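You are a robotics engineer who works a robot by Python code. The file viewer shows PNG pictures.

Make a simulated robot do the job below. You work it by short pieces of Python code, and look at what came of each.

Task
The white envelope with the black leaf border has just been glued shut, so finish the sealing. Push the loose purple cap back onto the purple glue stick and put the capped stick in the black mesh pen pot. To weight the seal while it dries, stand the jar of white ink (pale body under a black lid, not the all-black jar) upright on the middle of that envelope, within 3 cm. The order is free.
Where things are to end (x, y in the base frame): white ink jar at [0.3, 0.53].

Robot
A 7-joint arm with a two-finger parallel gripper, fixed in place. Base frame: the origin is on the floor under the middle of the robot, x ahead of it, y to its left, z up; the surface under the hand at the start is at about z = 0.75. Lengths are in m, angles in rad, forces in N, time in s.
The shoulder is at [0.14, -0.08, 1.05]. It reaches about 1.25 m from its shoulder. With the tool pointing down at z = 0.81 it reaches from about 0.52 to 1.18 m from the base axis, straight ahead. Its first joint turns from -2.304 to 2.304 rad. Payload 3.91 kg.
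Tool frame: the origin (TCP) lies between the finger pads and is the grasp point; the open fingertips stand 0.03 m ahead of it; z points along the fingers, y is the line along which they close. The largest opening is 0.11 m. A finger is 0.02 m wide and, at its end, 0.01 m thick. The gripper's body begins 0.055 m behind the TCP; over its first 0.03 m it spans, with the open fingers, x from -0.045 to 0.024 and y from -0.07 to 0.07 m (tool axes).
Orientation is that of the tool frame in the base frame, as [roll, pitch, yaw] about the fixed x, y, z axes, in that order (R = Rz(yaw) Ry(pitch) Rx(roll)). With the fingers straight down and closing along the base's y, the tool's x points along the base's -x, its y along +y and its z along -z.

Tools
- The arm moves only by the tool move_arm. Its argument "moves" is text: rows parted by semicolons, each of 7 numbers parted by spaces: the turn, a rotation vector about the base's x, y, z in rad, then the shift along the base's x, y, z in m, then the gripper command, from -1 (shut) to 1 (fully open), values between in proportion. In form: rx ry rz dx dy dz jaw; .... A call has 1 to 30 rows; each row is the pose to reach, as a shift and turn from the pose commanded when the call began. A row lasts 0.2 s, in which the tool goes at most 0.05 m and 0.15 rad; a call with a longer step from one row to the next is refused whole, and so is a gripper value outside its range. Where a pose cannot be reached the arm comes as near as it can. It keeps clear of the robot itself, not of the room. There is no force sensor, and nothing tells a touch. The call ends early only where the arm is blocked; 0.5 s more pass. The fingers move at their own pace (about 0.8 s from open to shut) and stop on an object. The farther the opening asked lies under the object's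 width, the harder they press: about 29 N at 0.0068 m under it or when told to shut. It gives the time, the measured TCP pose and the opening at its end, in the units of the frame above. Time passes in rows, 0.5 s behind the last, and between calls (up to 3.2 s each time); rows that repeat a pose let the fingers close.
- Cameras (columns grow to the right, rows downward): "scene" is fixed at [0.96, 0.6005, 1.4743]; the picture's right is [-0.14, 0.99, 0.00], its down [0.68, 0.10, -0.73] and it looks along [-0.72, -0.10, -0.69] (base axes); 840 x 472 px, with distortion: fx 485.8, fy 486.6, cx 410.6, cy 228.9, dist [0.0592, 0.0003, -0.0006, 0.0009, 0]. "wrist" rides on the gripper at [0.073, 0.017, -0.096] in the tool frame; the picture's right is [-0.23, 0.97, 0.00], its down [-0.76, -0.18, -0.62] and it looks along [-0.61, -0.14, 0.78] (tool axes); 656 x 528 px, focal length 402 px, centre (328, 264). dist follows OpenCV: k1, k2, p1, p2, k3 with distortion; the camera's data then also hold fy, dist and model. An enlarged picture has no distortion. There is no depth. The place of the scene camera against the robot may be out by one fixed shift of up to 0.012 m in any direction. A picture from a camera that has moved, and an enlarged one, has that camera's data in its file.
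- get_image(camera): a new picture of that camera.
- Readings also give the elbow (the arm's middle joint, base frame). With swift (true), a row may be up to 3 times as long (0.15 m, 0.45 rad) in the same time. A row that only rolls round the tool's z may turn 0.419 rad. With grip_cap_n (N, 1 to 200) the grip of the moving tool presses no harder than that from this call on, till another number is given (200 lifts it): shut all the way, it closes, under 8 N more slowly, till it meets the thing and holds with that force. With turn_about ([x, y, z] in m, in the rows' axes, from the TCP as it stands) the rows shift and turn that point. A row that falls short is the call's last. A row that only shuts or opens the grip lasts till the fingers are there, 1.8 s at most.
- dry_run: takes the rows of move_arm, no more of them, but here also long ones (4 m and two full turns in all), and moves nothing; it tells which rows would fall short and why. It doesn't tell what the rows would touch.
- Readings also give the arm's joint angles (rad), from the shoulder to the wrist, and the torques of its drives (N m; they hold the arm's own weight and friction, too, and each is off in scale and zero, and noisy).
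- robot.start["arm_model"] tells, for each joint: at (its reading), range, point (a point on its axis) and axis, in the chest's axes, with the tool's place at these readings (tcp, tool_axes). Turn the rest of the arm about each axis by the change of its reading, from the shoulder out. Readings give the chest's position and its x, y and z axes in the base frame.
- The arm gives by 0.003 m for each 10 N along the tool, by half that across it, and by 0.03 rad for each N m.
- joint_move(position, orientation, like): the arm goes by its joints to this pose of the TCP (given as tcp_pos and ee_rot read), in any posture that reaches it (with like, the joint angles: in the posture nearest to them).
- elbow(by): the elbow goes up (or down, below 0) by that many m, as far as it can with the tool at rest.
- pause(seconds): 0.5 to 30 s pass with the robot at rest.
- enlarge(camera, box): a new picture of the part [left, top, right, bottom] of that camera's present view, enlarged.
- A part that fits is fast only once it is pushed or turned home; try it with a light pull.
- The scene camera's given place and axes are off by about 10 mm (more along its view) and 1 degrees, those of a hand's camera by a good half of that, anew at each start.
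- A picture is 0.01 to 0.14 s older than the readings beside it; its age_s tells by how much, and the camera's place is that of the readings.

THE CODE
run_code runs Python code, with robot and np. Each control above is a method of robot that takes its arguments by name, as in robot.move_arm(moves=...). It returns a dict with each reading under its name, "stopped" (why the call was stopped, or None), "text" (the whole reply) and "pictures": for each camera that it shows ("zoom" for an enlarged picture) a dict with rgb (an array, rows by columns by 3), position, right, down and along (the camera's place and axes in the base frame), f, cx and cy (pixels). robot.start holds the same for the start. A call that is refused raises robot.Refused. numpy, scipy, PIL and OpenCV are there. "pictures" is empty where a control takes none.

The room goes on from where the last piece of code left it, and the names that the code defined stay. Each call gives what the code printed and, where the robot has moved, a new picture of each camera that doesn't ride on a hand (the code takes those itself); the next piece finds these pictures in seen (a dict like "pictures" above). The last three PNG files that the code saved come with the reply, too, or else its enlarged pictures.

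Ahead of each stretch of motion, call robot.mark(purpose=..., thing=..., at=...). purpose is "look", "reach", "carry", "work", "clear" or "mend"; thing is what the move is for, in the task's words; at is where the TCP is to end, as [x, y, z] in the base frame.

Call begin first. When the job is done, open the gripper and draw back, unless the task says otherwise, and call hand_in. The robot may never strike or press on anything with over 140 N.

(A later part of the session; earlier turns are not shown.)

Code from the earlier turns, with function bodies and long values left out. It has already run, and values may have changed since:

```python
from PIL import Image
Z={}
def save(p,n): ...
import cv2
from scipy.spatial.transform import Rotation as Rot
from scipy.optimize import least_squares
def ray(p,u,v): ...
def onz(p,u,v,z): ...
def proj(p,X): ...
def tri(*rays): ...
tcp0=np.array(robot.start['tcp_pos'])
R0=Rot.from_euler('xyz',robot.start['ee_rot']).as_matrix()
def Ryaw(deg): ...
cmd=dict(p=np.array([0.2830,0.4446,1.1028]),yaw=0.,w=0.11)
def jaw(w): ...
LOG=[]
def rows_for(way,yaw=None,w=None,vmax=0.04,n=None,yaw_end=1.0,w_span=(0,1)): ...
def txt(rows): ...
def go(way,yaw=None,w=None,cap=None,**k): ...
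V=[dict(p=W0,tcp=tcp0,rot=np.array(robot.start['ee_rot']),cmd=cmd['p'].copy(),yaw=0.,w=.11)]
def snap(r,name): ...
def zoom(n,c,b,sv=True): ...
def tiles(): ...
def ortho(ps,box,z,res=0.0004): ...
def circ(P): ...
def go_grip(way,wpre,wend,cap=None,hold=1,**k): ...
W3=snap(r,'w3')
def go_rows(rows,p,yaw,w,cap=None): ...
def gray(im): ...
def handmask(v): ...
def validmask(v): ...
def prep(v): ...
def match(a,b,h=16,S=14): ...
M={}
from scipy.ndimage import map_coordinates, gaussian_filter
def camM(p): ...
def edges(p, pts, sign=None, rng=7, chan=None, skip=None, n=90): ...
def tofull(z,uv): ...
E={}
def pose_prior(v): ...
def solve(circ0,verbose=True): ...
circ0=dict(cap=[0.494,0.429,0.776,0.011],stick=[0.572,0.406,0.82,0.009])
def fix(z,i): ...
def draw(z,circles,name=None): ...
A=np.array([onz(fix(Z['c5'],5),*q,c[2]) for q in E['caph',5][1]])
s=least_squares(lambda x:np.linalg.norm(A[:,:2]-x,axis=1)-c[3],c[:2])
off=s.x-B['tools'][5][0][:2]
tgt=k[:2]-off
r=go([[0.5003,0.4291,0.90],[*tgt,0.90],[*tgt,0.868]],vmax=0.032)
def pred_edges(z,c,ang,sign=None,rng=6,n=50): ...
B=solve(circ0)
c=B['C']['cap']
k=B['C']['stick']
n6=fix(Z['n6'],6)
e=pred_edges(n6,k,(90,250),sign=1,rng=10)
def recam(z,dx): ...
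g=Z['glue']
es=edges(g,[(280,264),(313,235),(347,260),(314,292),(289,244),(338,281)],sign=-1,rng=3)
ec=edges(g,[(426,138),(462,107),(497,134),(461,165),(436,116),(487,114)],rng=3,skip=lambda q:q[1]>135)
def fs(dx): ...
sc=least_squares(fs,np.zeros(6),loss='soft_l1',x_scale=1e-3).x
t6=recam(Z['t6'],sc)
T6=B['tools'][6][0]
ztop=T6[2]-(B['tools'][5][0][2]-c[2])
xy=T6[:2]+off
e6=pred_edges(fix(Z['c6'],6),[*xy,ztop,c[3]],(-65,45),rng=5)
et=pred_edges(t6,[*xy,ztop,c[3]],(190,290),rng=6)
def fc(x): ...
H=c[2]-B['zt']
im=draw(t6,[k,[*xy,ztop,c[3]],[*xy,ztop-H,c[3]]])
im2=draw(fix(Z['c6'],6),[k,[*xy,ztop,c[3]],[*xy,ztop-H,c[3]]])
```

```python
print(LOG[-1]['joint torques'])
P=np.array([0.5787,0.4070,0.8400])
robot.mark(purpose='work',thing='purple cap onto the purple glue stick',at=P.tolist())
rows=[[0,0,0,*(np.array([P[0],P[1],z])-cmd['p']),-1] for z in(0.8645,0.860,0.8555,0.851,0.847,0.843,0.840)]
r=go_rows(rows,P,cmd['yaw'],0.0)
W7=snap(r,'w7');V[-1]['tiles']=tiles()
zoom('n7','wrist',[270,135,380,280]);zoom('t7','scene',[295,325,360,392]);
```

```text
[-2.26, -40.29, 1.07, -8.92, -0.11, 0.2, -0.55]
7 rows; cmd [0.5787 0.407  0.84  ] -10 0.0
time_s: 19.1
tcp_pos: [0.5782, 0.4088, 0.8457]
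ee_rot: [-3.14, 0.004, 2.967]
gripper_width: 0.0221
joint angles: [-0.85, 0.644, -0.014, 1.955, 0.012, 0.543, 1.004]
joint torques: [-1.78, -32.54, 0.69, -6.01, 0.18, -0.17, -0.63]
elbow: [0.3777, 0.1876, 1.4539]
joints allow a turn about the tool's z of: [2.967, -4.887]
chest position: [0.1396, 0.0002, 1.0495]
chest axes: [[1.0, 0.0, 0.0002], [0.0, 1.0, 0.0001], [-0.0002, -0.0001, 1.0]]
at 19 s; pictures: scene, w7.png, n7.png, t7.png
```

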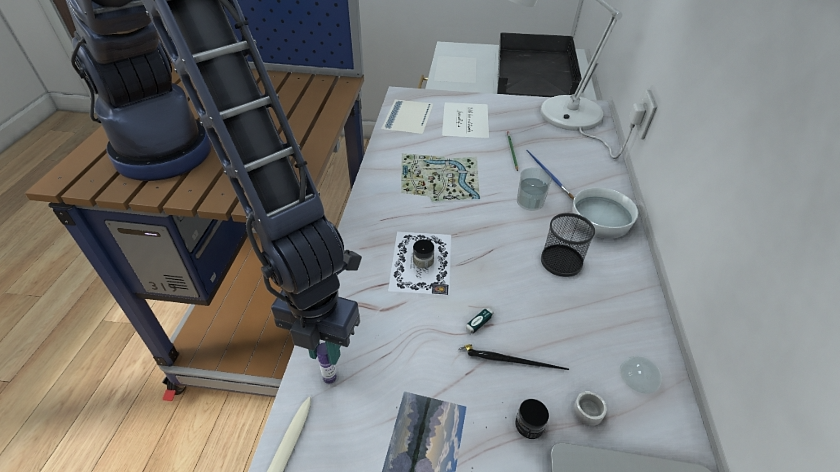

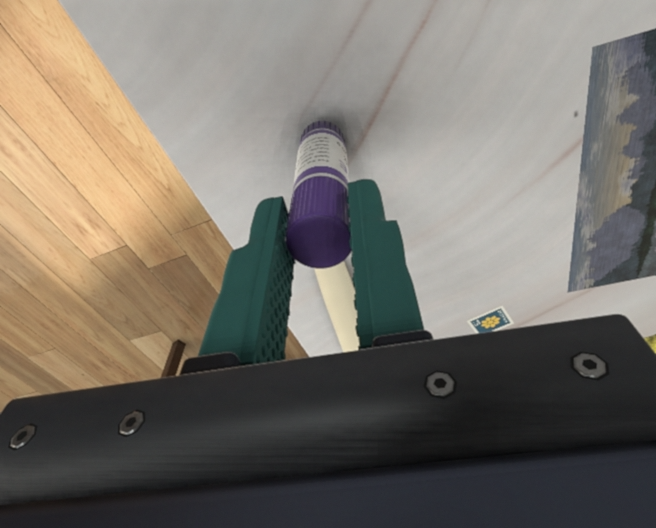

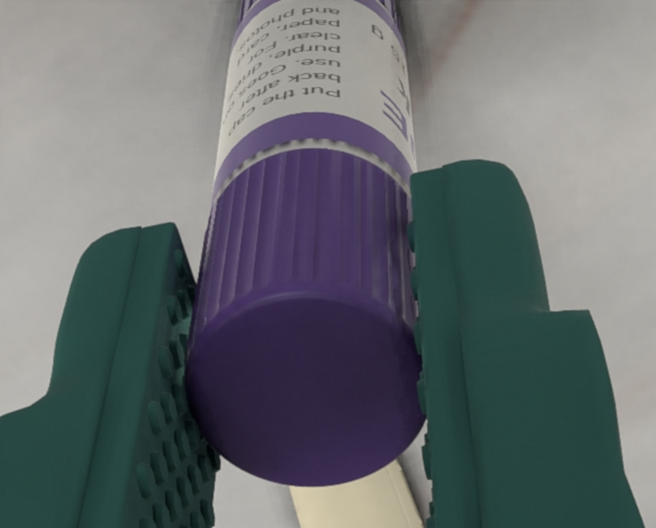

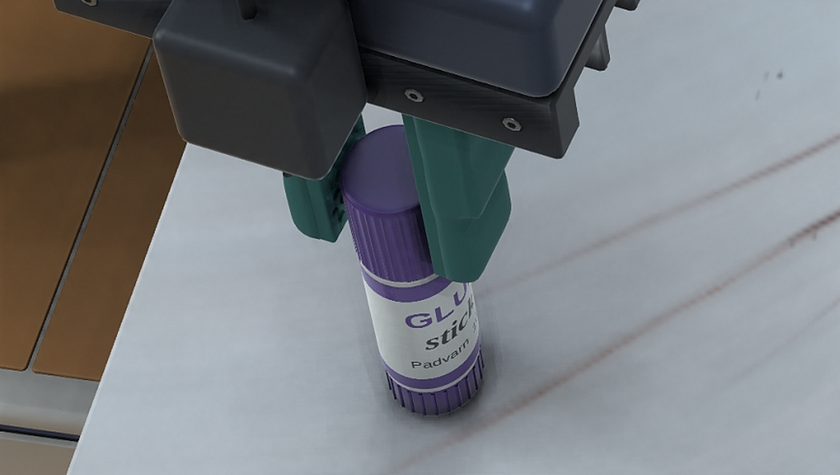

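```python
zoom('m7','wrist',[270,135,380,223],sv=False)
prep(V[7])
for i in range(7): M[i,7]=match(V[i],V[7])
V[7]['cmd']=np.array([0.5785,0.4075,0.8457])
B=solve(circ0);c=B['C']['cap'];k=B['C']['stick']
def zprofile(z,rr,zs,ang=(150,185)):
    out=[]
    for zz in zs:
        a=np.radians(np.linspace(*ang,30));uv=proj(z,np.c_[k[0]+rr*np.cos(a),k[1]+rr*np.sin(a),np.full(30,zz)])
        out.append([map_coordinates(z['rgb'][...,ch].astype(float),[uv[:,1],uv[:,0]],order=1).mean() for ch in range(3)])
    return np.array(out)
zs=np.arange(0.795,0.811,0.0004)
a=zprofile(fix(Z['n6'],6),0.0113,zs);b=zprofile(fix(Z['m7'],7),0.0113,zs);d=zprofile(fix(Z['k4'],4),0.0113,zs)
for i in range(len(zs)): print('%.4f'%zs[i],d[i].round(),a[i].round(),b[i].round())
Image.fromarray(np.hstack([Z['n6']['rgb'],Z['m7']['rgb']])).save('e.png')
```

```text
rms 0.4457733238510285
he [ 3.5472  3.2578 -2.0303  5.6573 -6.5789 -8.1016] [0.4933 0.2768 0.9393 0.9925 0.9669 1.4274]
table [-1.9656  0.1132 -0.4763  0.0994  0.2807  0.0126] 0.9331860858898313
0 tool-cmd [ 0.1586 -0.113   0.0256] [-0.43    1.0561  0.6271]
1 tool-cmd [-0.5369  0.8853 -0.3512] [-1.1241  0.2997 -0.2553]
2 tool-cmd [-0.1657  0.2895 -0.2849] [-0.4505  0.1958 -0.0057]
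3 tool-cmd [0.2651 0.0103 0.6103] [ 0.7122 -0.331   0.9287]
4 tool-cmd [-0.3586  0.2425  0.6326] [ 0.103   0.0712 -0.2716]
5 tool-cmd [-0.4963 -0.0729 -0.1435] [ 0.8953 -1.3784 -1.3161]
6 tool-cmd [-0.6339 -0.3001  1.6478] [ 0.6477 -0.8849  0.1442]
7 tool-cmd [-0.312  -0.0041 -0.1538] [-0.7748  1.2239  0.1552]
cap [0.50007, 0.42943, 0.77424, 0.01145] [0.4797 0.3538 1.0146 0.0447]
stick [0.5783, 0.40653, 0.81787, 0.00962] [0.6852 0.3789 1.0589 0.039 ]
0.7950 [118. 116. 112.] [183. 182. 174.] [163. 162. 156.]
0.7954 [126. 125. 120.] [183. 182. 174.] [166. 165. 158.]
0.7958 [141. 139. 134.] [183. 181. 174.] [166. 164. 158.]
0.7962 [142. 140. 135.] [183. 181. 174.] [165. 164. 158.]
0.7966 [142. 140. 135.] [182. 181. 174.] [165. 164. 158.]
0.7970 [142. 140. 135.] [182. 181. 174.] [165. 164. 157.]
0.7974 [142. 140. 135.] [182. 181. 174.] [165. 164. 157.]
0.7978 [142. 140. 134.] [182. 181. 174.] [165. 164. 157.]
0.7982 [141. 140. 134.] [183. 181. 174.] [165. 164. 157.]
0.7986 [141. 139. 134.] [175. 171. 174.] [165. 164. 158.]
0.7990 [141. 139. 134.] [108.  96. 125.] [139. 133. 142.]
0.7994 [141. 139. 134.] [106.  91. 129.] [106.  94. 122.]
0.7998 [134. 130. 134.] [106.  91. 130.] [ 92.  77. 114.]
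0.8002 [69. 57. 87.] [106.  91. 130.] [ 92.  77. 115.]
0.8006 [69. 54. 92.] [106.  91. 130.] [ 92.  77. 115.]
0.8010 [69. 53. 92.] [106.  91. 130.] [ 91.  77. 115.]
0.8014 [69. 53. 92.] [106.  90. 130.] [ 91.  77. 115.]
0.8018 [69. 53. 92.] [106.  91. 130.] [ 91.  77. 115.]
0.8022 [68. 53. 92.] [106.  91. 129.] [ 91.  76. 115.]
0.8026 [68. 53. 92.] [106.  91. 130.] [ 91.  76. 115.]
0.8030 [68. 53. 92.] [105.  90. 129.] [ 91.  76. 115.]
0.8034 [68. 52. 92.] [105.  90. 129.] [ 91.  76. 115.]
0.8038 [68. 52. 92.] [105.  90. 129.] [ 91.  76. 115.]
0.8042 [68. 53. 92.] [105.  90. 129.] [ 91.  76. 114.]
0.8046 [68. 52. 92.] [105.  90. 128.] [ 91.  76. 114.]
0.8050 [68. 52. 91.] [100.  90. 114.] [ 89.  76. 109.]
0.8054 [68. 52. 91.] [ 99.  93. 104.] [ 89.  80. 102.]
0.8058 [66. 52. 88.] [121. 117. 122.] [ 95.  90. 100.]
0.8062 [ 94.  87. 100.] [151. 148. 148.] [117. 114. 116.]
0.8066 [109. 106. 105.] [166. 163. 160.] [139. 137. 135.]
0.8070 [118. 115. 113.] [168. 166. 161.] [147. 145. 143.]
0.8074 [128. 125. 121.] [161. 160. 153.] [119. 112. 126.]
0.8078 [128. 126. 121.] [159. 159. 150.] [ 88.  75. 107.]
0.8082 [137. 136. 129.] [153. 153. 145.] [ 77.  62. 100.]
0.8086 [129. 129. 121.] [148. 148. 140.] [ 76.  61. 100.]
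0.8090 [118. 118. 111.] [141. 141. 133.] [75. 60. 99.]
0.8094 [111. 111. 104.] [134. 135. 127.] [74. 59. 98.]
0.8098 [88. 87. 81.] [128. 129. 122.] [74. 59. 98.]
0.8102 [91. 90. 85.] [121. 122. 115.] [74. 59. 98.]
0.8106 [97. 96. 90.] [114. 115. 108.] [74. 59. 98.]
0.8110 [103. 102.  96.] [112. 113. 107.] [74. 59. 98.]
at 19 s; pictures: e.png
```

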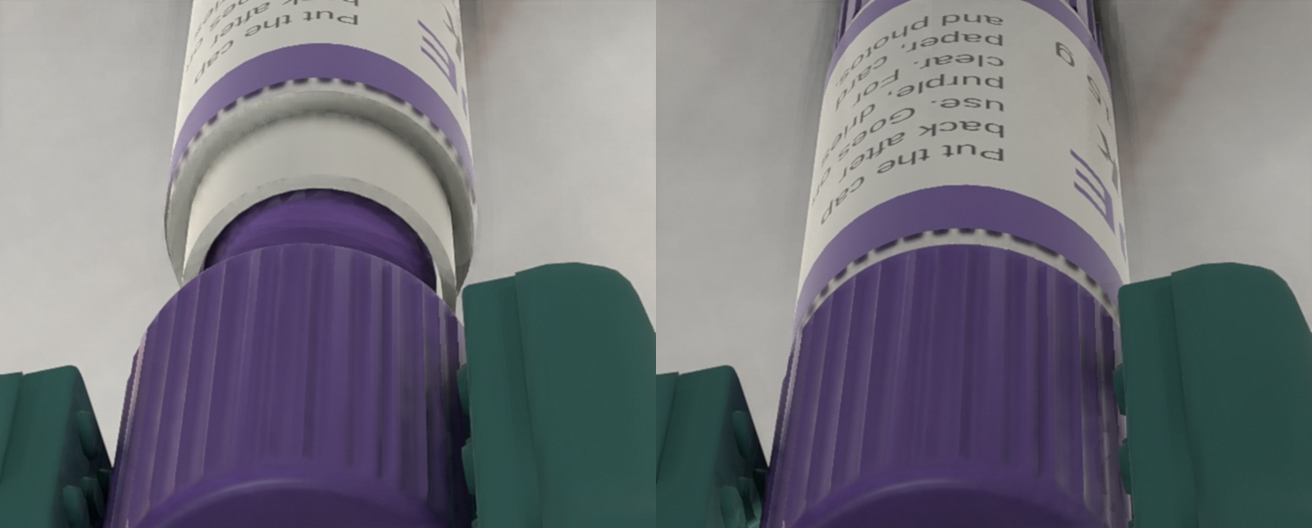

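```python
robot.mark(purpose='carry',thing='capped glue stick',at=[0.5787,0.4070,0.853])
r=go([[0.5787,0.4070,0.853]],n=3)
W8=snap(r,'w8')
zoom('m8','wrist',[270,135,380,223],sv=False);zoom('t8','scene',[295,325,360,392],sv=False)
Image.fromarray(np.hstack([Z['m7']['rgb'],Z['m8']['rgb']])).save('e.png')
Image.fromarray(np.hstack([Z['t7']['rgb'][:,250:600],Z['t8']['rgb'][:,250:600]])).save('e2.png')
# scene camera refit with the envelope corners and the jar, then the pen pot
zt=B['zt']
PT=[(Z['env'],(214,397),onz(fix(Z['we'],0),150,502,zt+.001)),(Z['env'],(553,421),onz(fix(Z['we'],0),545,396,zt+.001)),
    (Z['env'],(264,65),onz(fix(W3,3),86,218,zt+.001)),(Z['glue'],(595.5,161),onz(fix(Z['wg'],0),461.5,34,zt)),
    (Z['jar'],(333,250),tri(ray(fix(Z['wj'],0),306,376),ray(fix(Z['j1'],1),378,367))[0]),
    (Z['glue'],(313.5,263),k[:3]),(Z['grip'],(291,410),tcp0+R0@[-.01,-.055,.03]),(Z['grip'],(564,432),tcp0+R0@[-.01,.055,.03])]
def fs(dx): return np.concatenate([dx[:3]/0.01,dx[3:]/0.015]+[(proj(recam(z,dx),X)[0]-uv)/(2.5 if z is not Z['grip'] else 5) for z,uv,X in PT])
s=least_squares(fs,np.zeros(6),x_scale=1e-3);sc=s.x;print(sc,s.fun.round(1))
zp=recam(Z['pot'],sc)
print('pot rim',[ (z,circ(np.array([onz(zp,*q,z) for q in[(328,165),(410,109),(538,195),(460,253),(370,227),(500,137)]]))) for z in(0.835,0.84,0.845,0.85)])
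print('pot base',circ(np.array([onz(zp,*q,zt) for q in[(285,335),(400,411),(482,372),(330,390),(450,402)]])))
ze=recam(Z['s4'],sc);print('env centre',np.mean([onz(ze,*q,zt+.001) for q in [(264,65),(567,83),(553,421),(214,397)]],0),'jar',circ(np.array([onz(ze,*q,0.7925) for q in[(353,150),(413,107),(472,150),(413,190)]])))
```

```text
3 rows; cmd [0.5787 0.407  0.853 ] -10 0.0
time_s: 20.2
tcp_pos: [0.5788, 0.4067, 0.8529]
ee_rot: [3.141, 0.002, 2.967]
gripper_width: 0.0221
joint angles: [-0.848, 0.632, -0.012, 1.958, 0.014, 0.553, 1.0]
joint torques: [-1.25, -41.84, 0.81, -9.03, 0.06, 0.24, -0.53]
elbow: [0.3756, 0.1867, 1.4603]
joints allow a turn about the tool's z of: [2.967, -4.887]
chest position: [0.1398, 0.0003, 1.0495]
chest axes: [[1.0, 0.0, -0.0001], [0.0, 1.0, 0.0], [0.0001, 0.0, 1.0]]
[ 0.0084 -0.0062  0.0091  0.005  -0.0074  0.0027] [ 0.8 -0.6  0.9  0.3 -0.5  0.2 -0.3 -0.9 -0.2 -0.5  0.6  0.7 -0.   0.8
  0.2  0.  -0.2  0.1  0.1 -0.2 -0.2 -0.3]
pot rim [(0.835, (array([0.2484, 0.8082]), np.float64(0.04208234052463308), np.float64(0.000379253541559667))), (0.84, (array([0.254 , 0.8065]), np.float64(0.041757843945443615), np.float64(0.00037632912064228496))), (0.845, (array([0.2596, 0.8049]), np.float64(0.041433347366252836), np.float64(0.0003734046997249033))), (0.85, (array([0.2651, 0.8032]), np.float64(0.0411088507870634), np.float64(0.0003704802788074939)))]
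pot base (array([0.2557, 0.8066]), np.float64(0.0423723593507588), np.float64(0.0001621151846188758))
env centre [0.2999 0.5239 0.749 ] jar (array([0.2991, 0.5274]), np.float64(0.02080175110159031), np.float64(0.0002977762677863291))
at 20 s; pictures: scene, w8.png, e.png, e2.png
```

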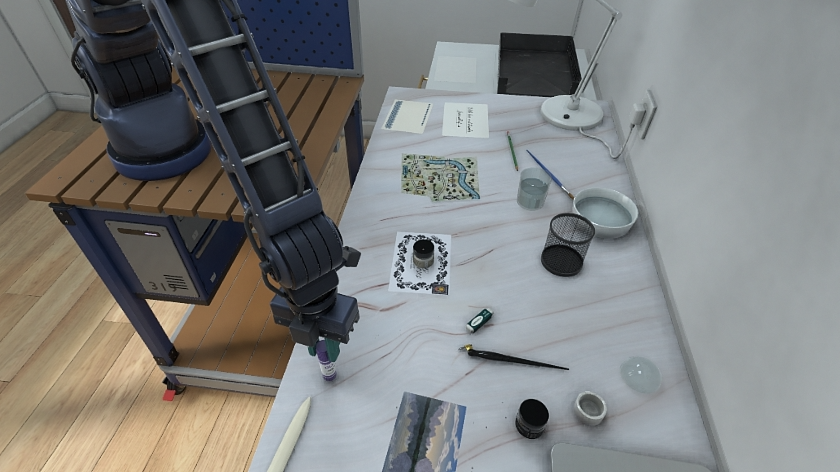

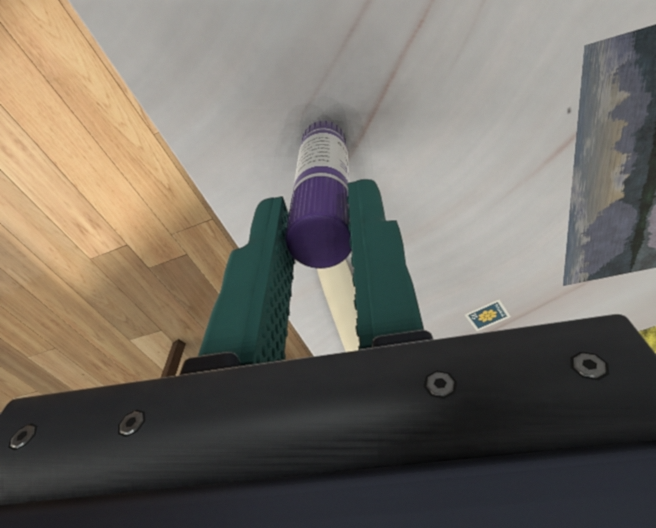

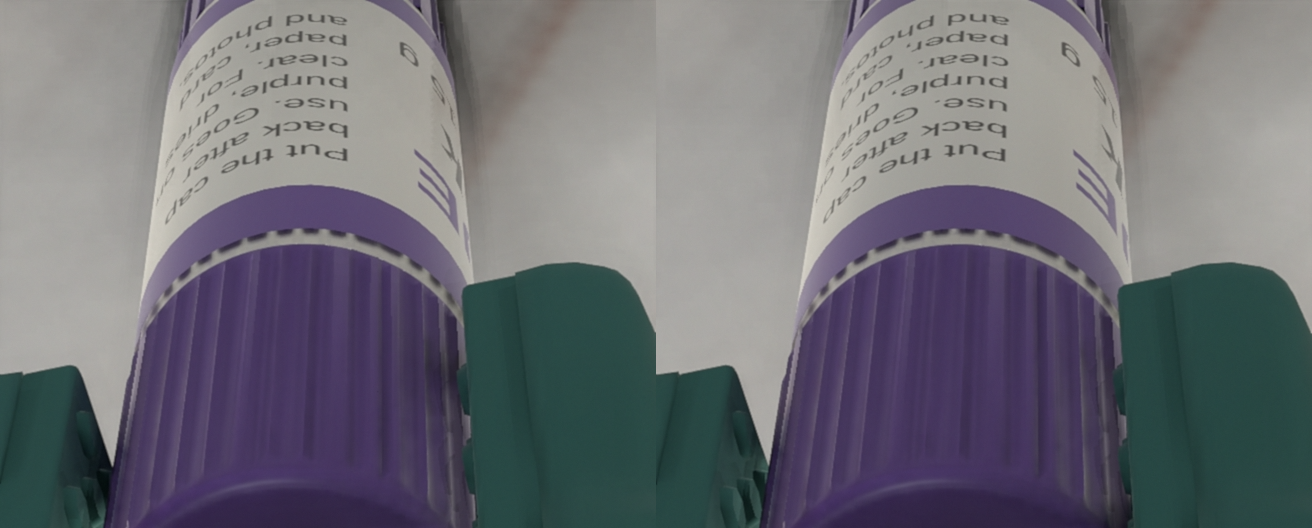

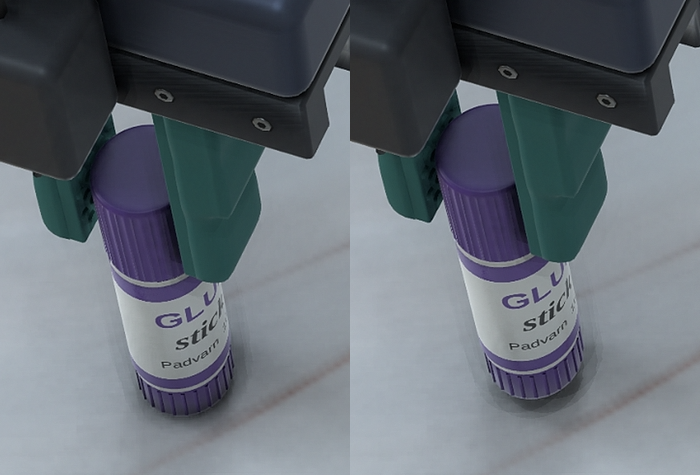

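```python
way=[[0.5787,0.4070,0.96],[0.45,0.57,0.985],[0.2557,0.806,0.99],[0.2557,0.806,0.96]]
rows,*_=rows_for(way,vmax=0.047)
print(len(rows),robot.dry_run(moves=txt(rows))['text'])
robot.mark(purpose='carry',thing='capped glue stick into the black mesh pen pot',at=[0.2557,0.806,0.85])
r=go(way,vmax=0.047)
W9=snap(r,'w9')
zoom('p9','wrist',[215,40,435,260]);zoom('s9','scene',[510,150,650,290]);
```

```text
19 every row is in reach
19 rows; cmd [0.2557 0.806  0.96  ] -10 0.0
time_s: 24.4
tcp_pos: [0.2555, 0.8043, 0.9617]
ee_rot: [3.141, 0.002, 2.967]
gripper_width: 0.0221
joint angles: [-1.433, 0.85, 0.012, 1.236, -0.01, 1.056, 1.621]
joint torques: [-1.68, -53.25, 1.13, -13.89, -0.04, 0.17, -0.66]
elbow: [0.201, 0.3528, 1.3731]
joints allow a turn about the tool's z of: [1.745, -5.236]
chest position: [0.1397, 0.0004, 1.0495]
chest axes: [[1.0, 0.0, 0.0], [0.0, 1.0, -0.0001], [0.0, 0.0001, 1.0]]
at 24 s; pictures: scene, w9.png, p9.png, s9.png
```

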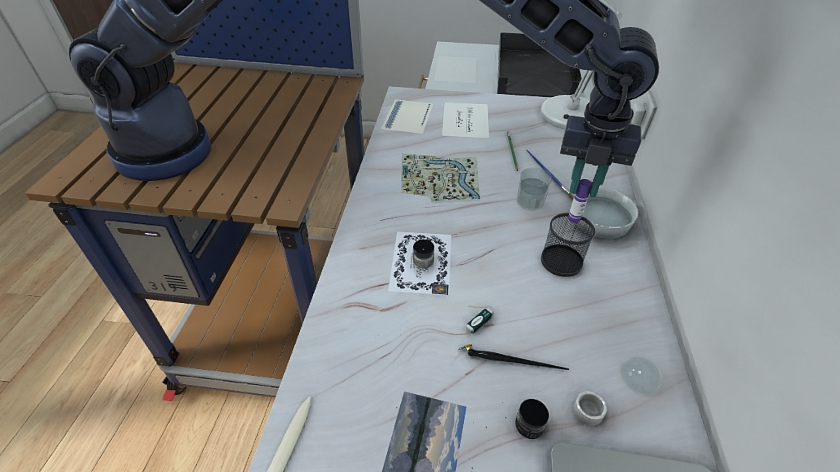

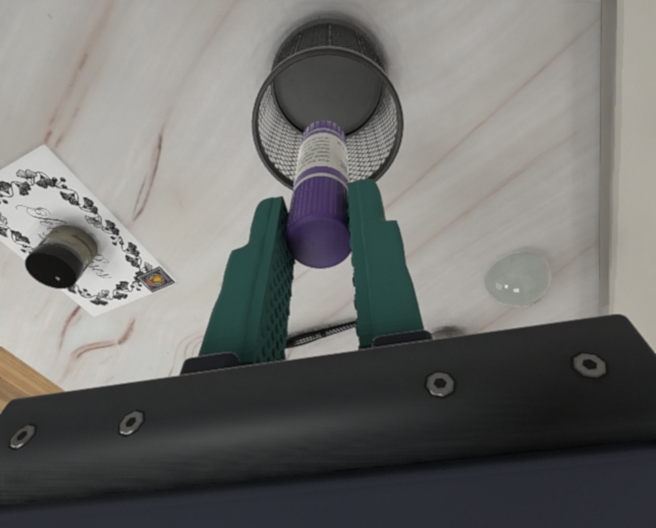

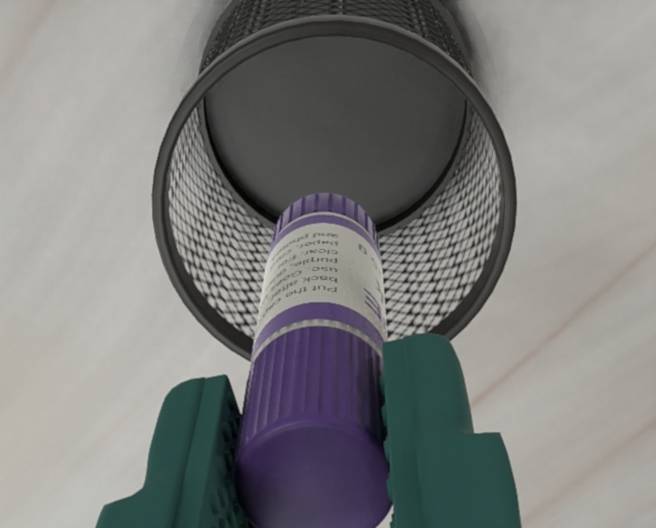

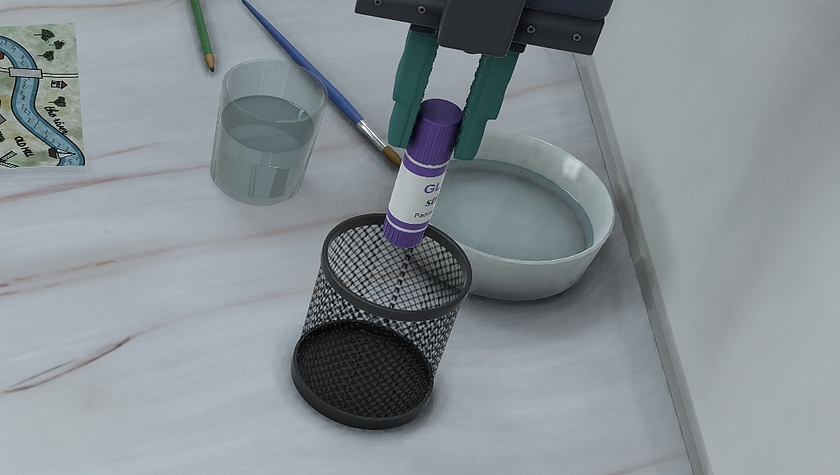

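```python
def fixv(z,v):
    p,R=pose_prior(v);Rc=R@B['Rhe'];q=dict(z);q.update(position=p+R@B['the'],right=Rc[:,0],down=Rc[:,1],along=Rc[:,2]);return q
zp9=fixv(Z['p9'],V[-1])
for z in(0.838,0.842,0.846): print(z,circ(np.array([onz(zp9,*q,z) for q in[(152,200),(335,15),(516,195),(200,74),(470,77),(205,322),(475,312)]])))
for z in(0.748,0.751,0.754,0.757): print(z,circ(np.array([onz(zp9,*q,z) for q in[(205,105),(222,172),(268,220),(385,221),(440,180),(466,110)]])))
zoom('b9','scene',[535,235,595,285]);
print('env (wrist)',[onz(fixv(W9,V[-1]),*q,zt+.001) for q in[(45,145),(176,281),(94,317)]])
```

```text
0.838 (array([0.2603, 0.8057]), np.float64(0.041931101921314884), np.float64(0.00012432409185080253))
0.842 (array([0.2589, 0.8063]), np.float64(0.04117130023027576), np.float64(0.00012207130928850303))
0.846 (array([0.2575, 0.8069]), np.float64(0.0404114985392226), np.float64(0.00011981852672621575))
0.748 (array([0.2604, 0.8052]), np.float64(0.03987984269154165), np.float64(0.0007207177572382144))
0.751 (array([0.2597, 0.8055]), np.float64(0.039494837227086826), np.float64(0.0007137598492792632))
0.754 (array([0.2589, 0.8058]), np.float64(0.03910983176262698), np.float64(0.0007068019413202388))
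0.757 (array([0.2582, 0.8061]), np.float64(0.038724826298170575), np.float64(0.0006998440333612605))
env (wrist) [array([0.2149, 0.5789, 0.749 ]), array([0.3759, 0.588 , 0.749 ]), array([0.3853, 0.4713, 0.749 ])]
at 24 s; pictures: b9.png
```

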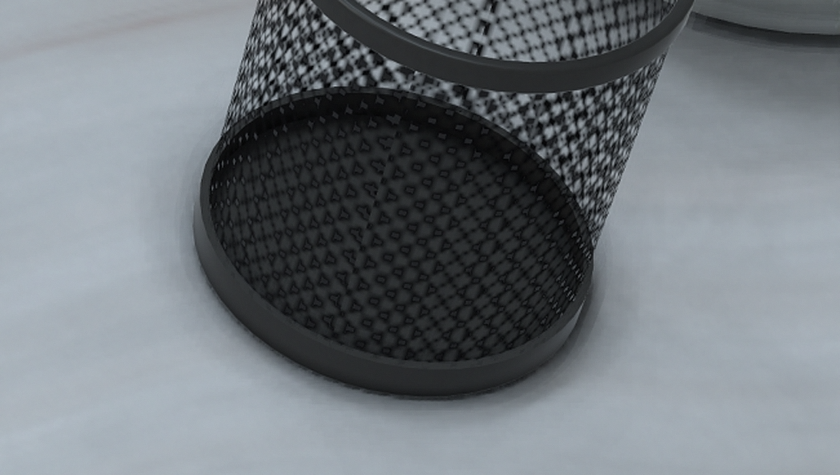

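```python
robot.mark(purpose='carry',thing='capped glue stick into the black mesh pen pot',at=[0.2585,0.8063,0.847])
r=go([[0.2585,0.8063,0.92],[0.2585,0.8063,0.847]],n=8)
W10=snap(r,'w10')
zoom('s10','scene',[520,190,630,290]);
```

```text
8 rows; cmd [0.2585 0.8063 0.847 ] -10 0.0
time_s: 26.3
tcp_pos: [0.2584, 0.8067, 0.8502]
ee_rot: [3.141, 0.002, 2.967]
gripper_width: 0.0221
joint angles: [-1.435, 0.967, 0.009, 1.251, -0.01, 0.925, 1.62]
joint torques: [-2.58, -48.5, 1.47, -10.93, 0.03, 0.07, -0.51]
elbow: [0.2043, 0.3853, 1.3222]
joints allow a turn about the tool's z of: [1.92, -5.236]
chest position: [0.1397, 0.0002, 1.0495]
chest axes: [[1.0, 0.0, 0.0], [0.0, 1.0, 0.0001], [0.0, -0.0001, 1.0]]
at 26 s; pictures: scene, w10.png, s10.png
```

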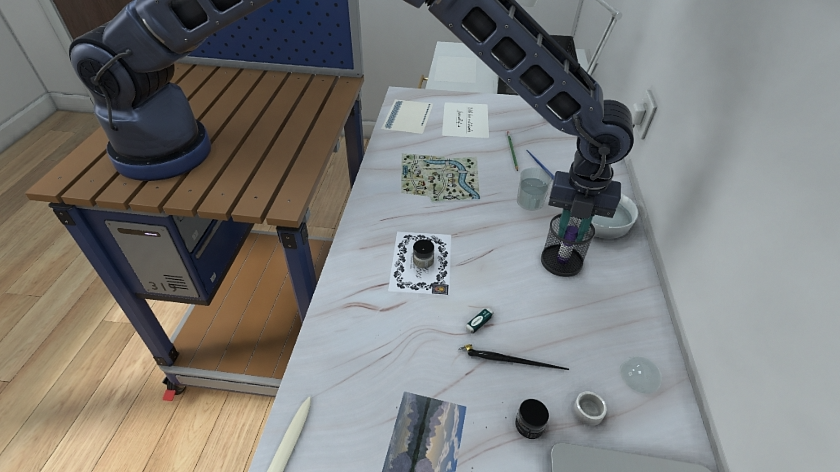

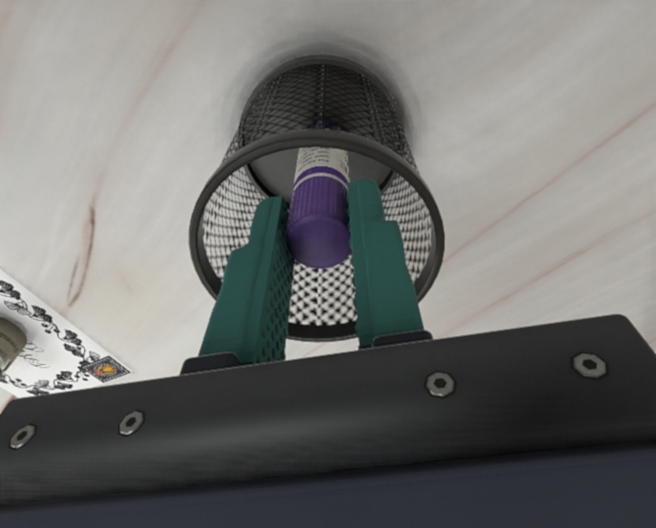

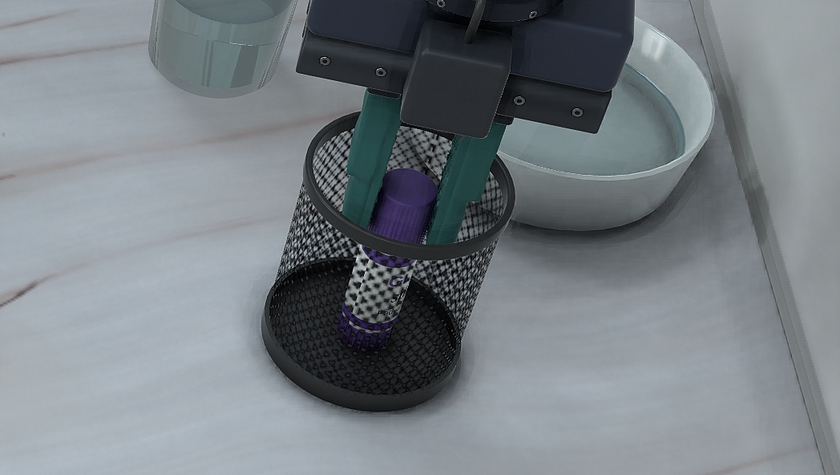

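```python
P=np.array([0.2585,0.775,1.0])
robot.mark(purpose='clear',thing='capped glue stick in the pen pot',at=P.tolist())
j=jaw(0.036)
rows=[[0,0,0,0,0,0,j],[0,0,0,0,0,0.006,j],[0,0,0,0,0,0.022,j],[0,0,0,0,0,0.048,j],[0,0,0,0,-0.002,0.080,j],[0,0,0,0,-0.010,0.110,jaw(0.06)],[0,0,0,0,-0.021,0.135,jaw(0.085)],[0,0,0,0,-0.029,0.149,1],[0,0,0,*(P-cmd['p']),1]]
r=go_rows(rows,P,cmd['yaw'],0.11)
W11=snap(r,'w11')
zoom('s11','scene',[520,195,620,285],sv=False);zoom('p11','wrist',[290,20,470,170],sv=False);zoom('e11','scene',[370,220,480,305])
Image.fromarray(np.hstack([cv2.resize(Z['s11']['rgb'],(934,528)),Z['p11']['rgb']])).save('e.png')
```

```text
9 rows; cmd [0.2585 0.775  1.    ] -10 0.11
time_s: 29.2
tcp_pos: [0.2583, 0.7756, 1.0006]
ee_rot: [-3.14, 0.006, 2.967]
gripper_width: 0.1099
joint angles: [-1.431, 0.763, 0.005, 1.318, -0.009, 1.061, 1.614]
joint torques: [-1.83, -50.9, 0.81, -13.81, 0.01, 0.32, -0.54]
elbow: [0.1933, 0.3211, 1.4079]
joints allow a turn about the tool's z of: [1.92, -5.236]
chest position: [0.1397, 0.0004, 1.0495]
chest axes: [[1.0, 0.0, 0.0], [0.0, 1.0, -0.0001], [0.0, 0.0001, 1.0]]
at 29 s; pictures: scene, w11.png, e11.png, e.png
```

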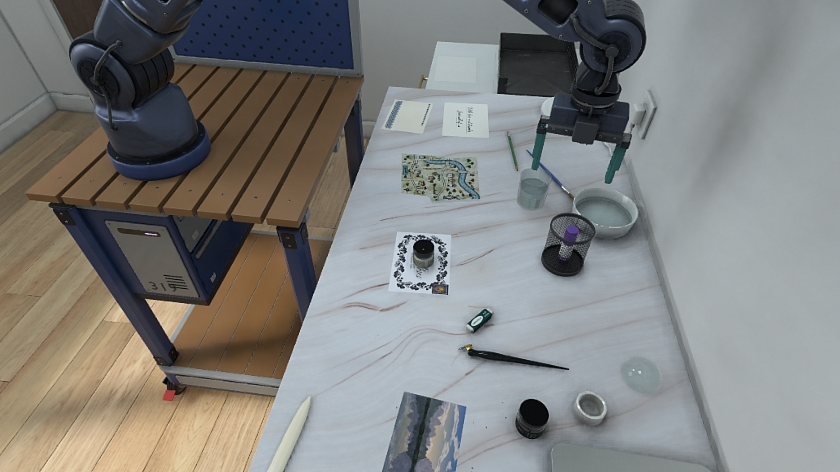

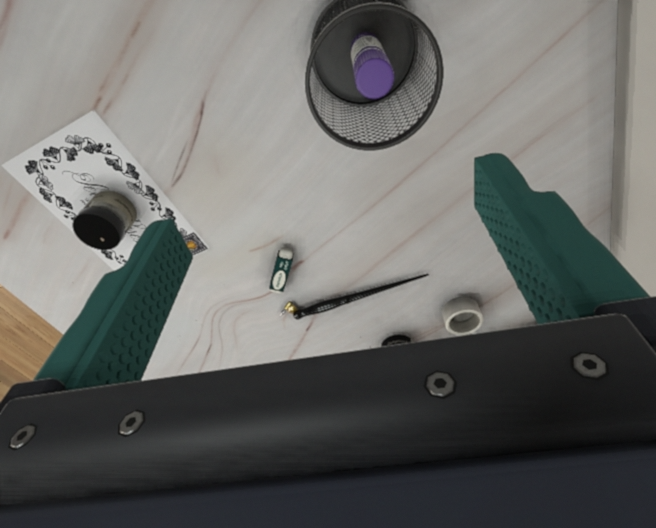

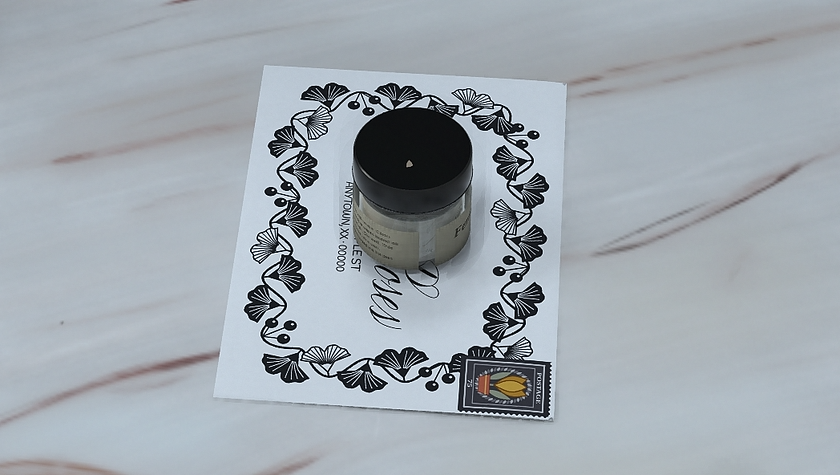

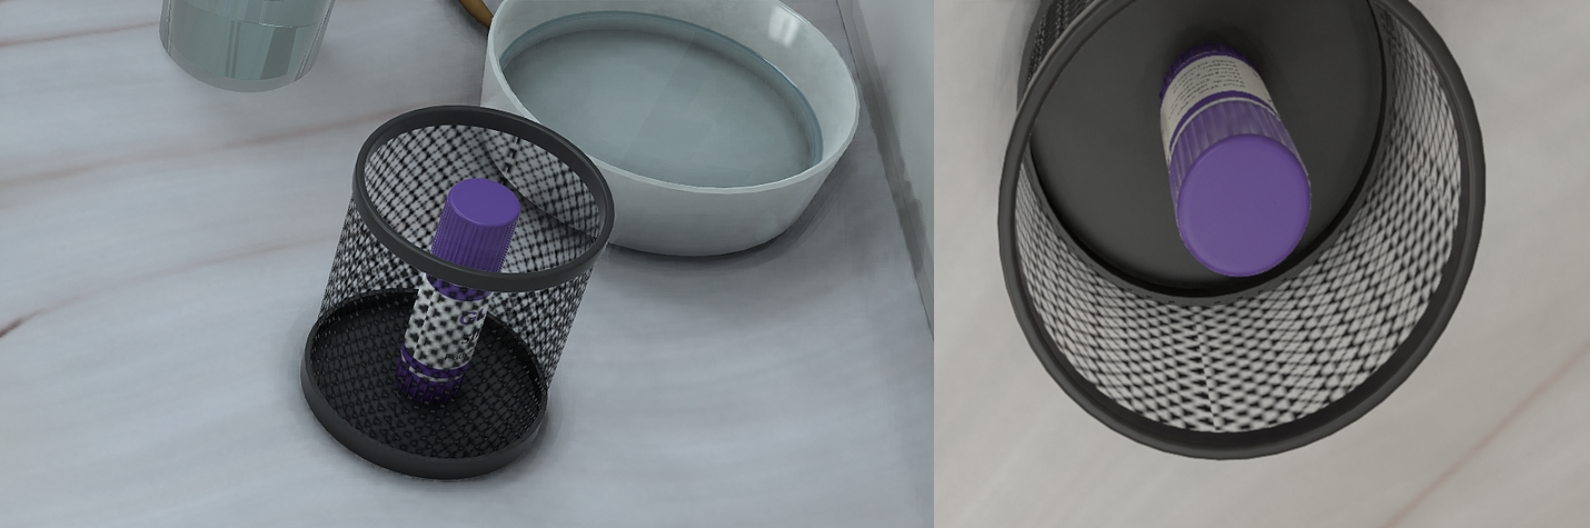

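Request:
hand_in()

```text
Handed in.
```

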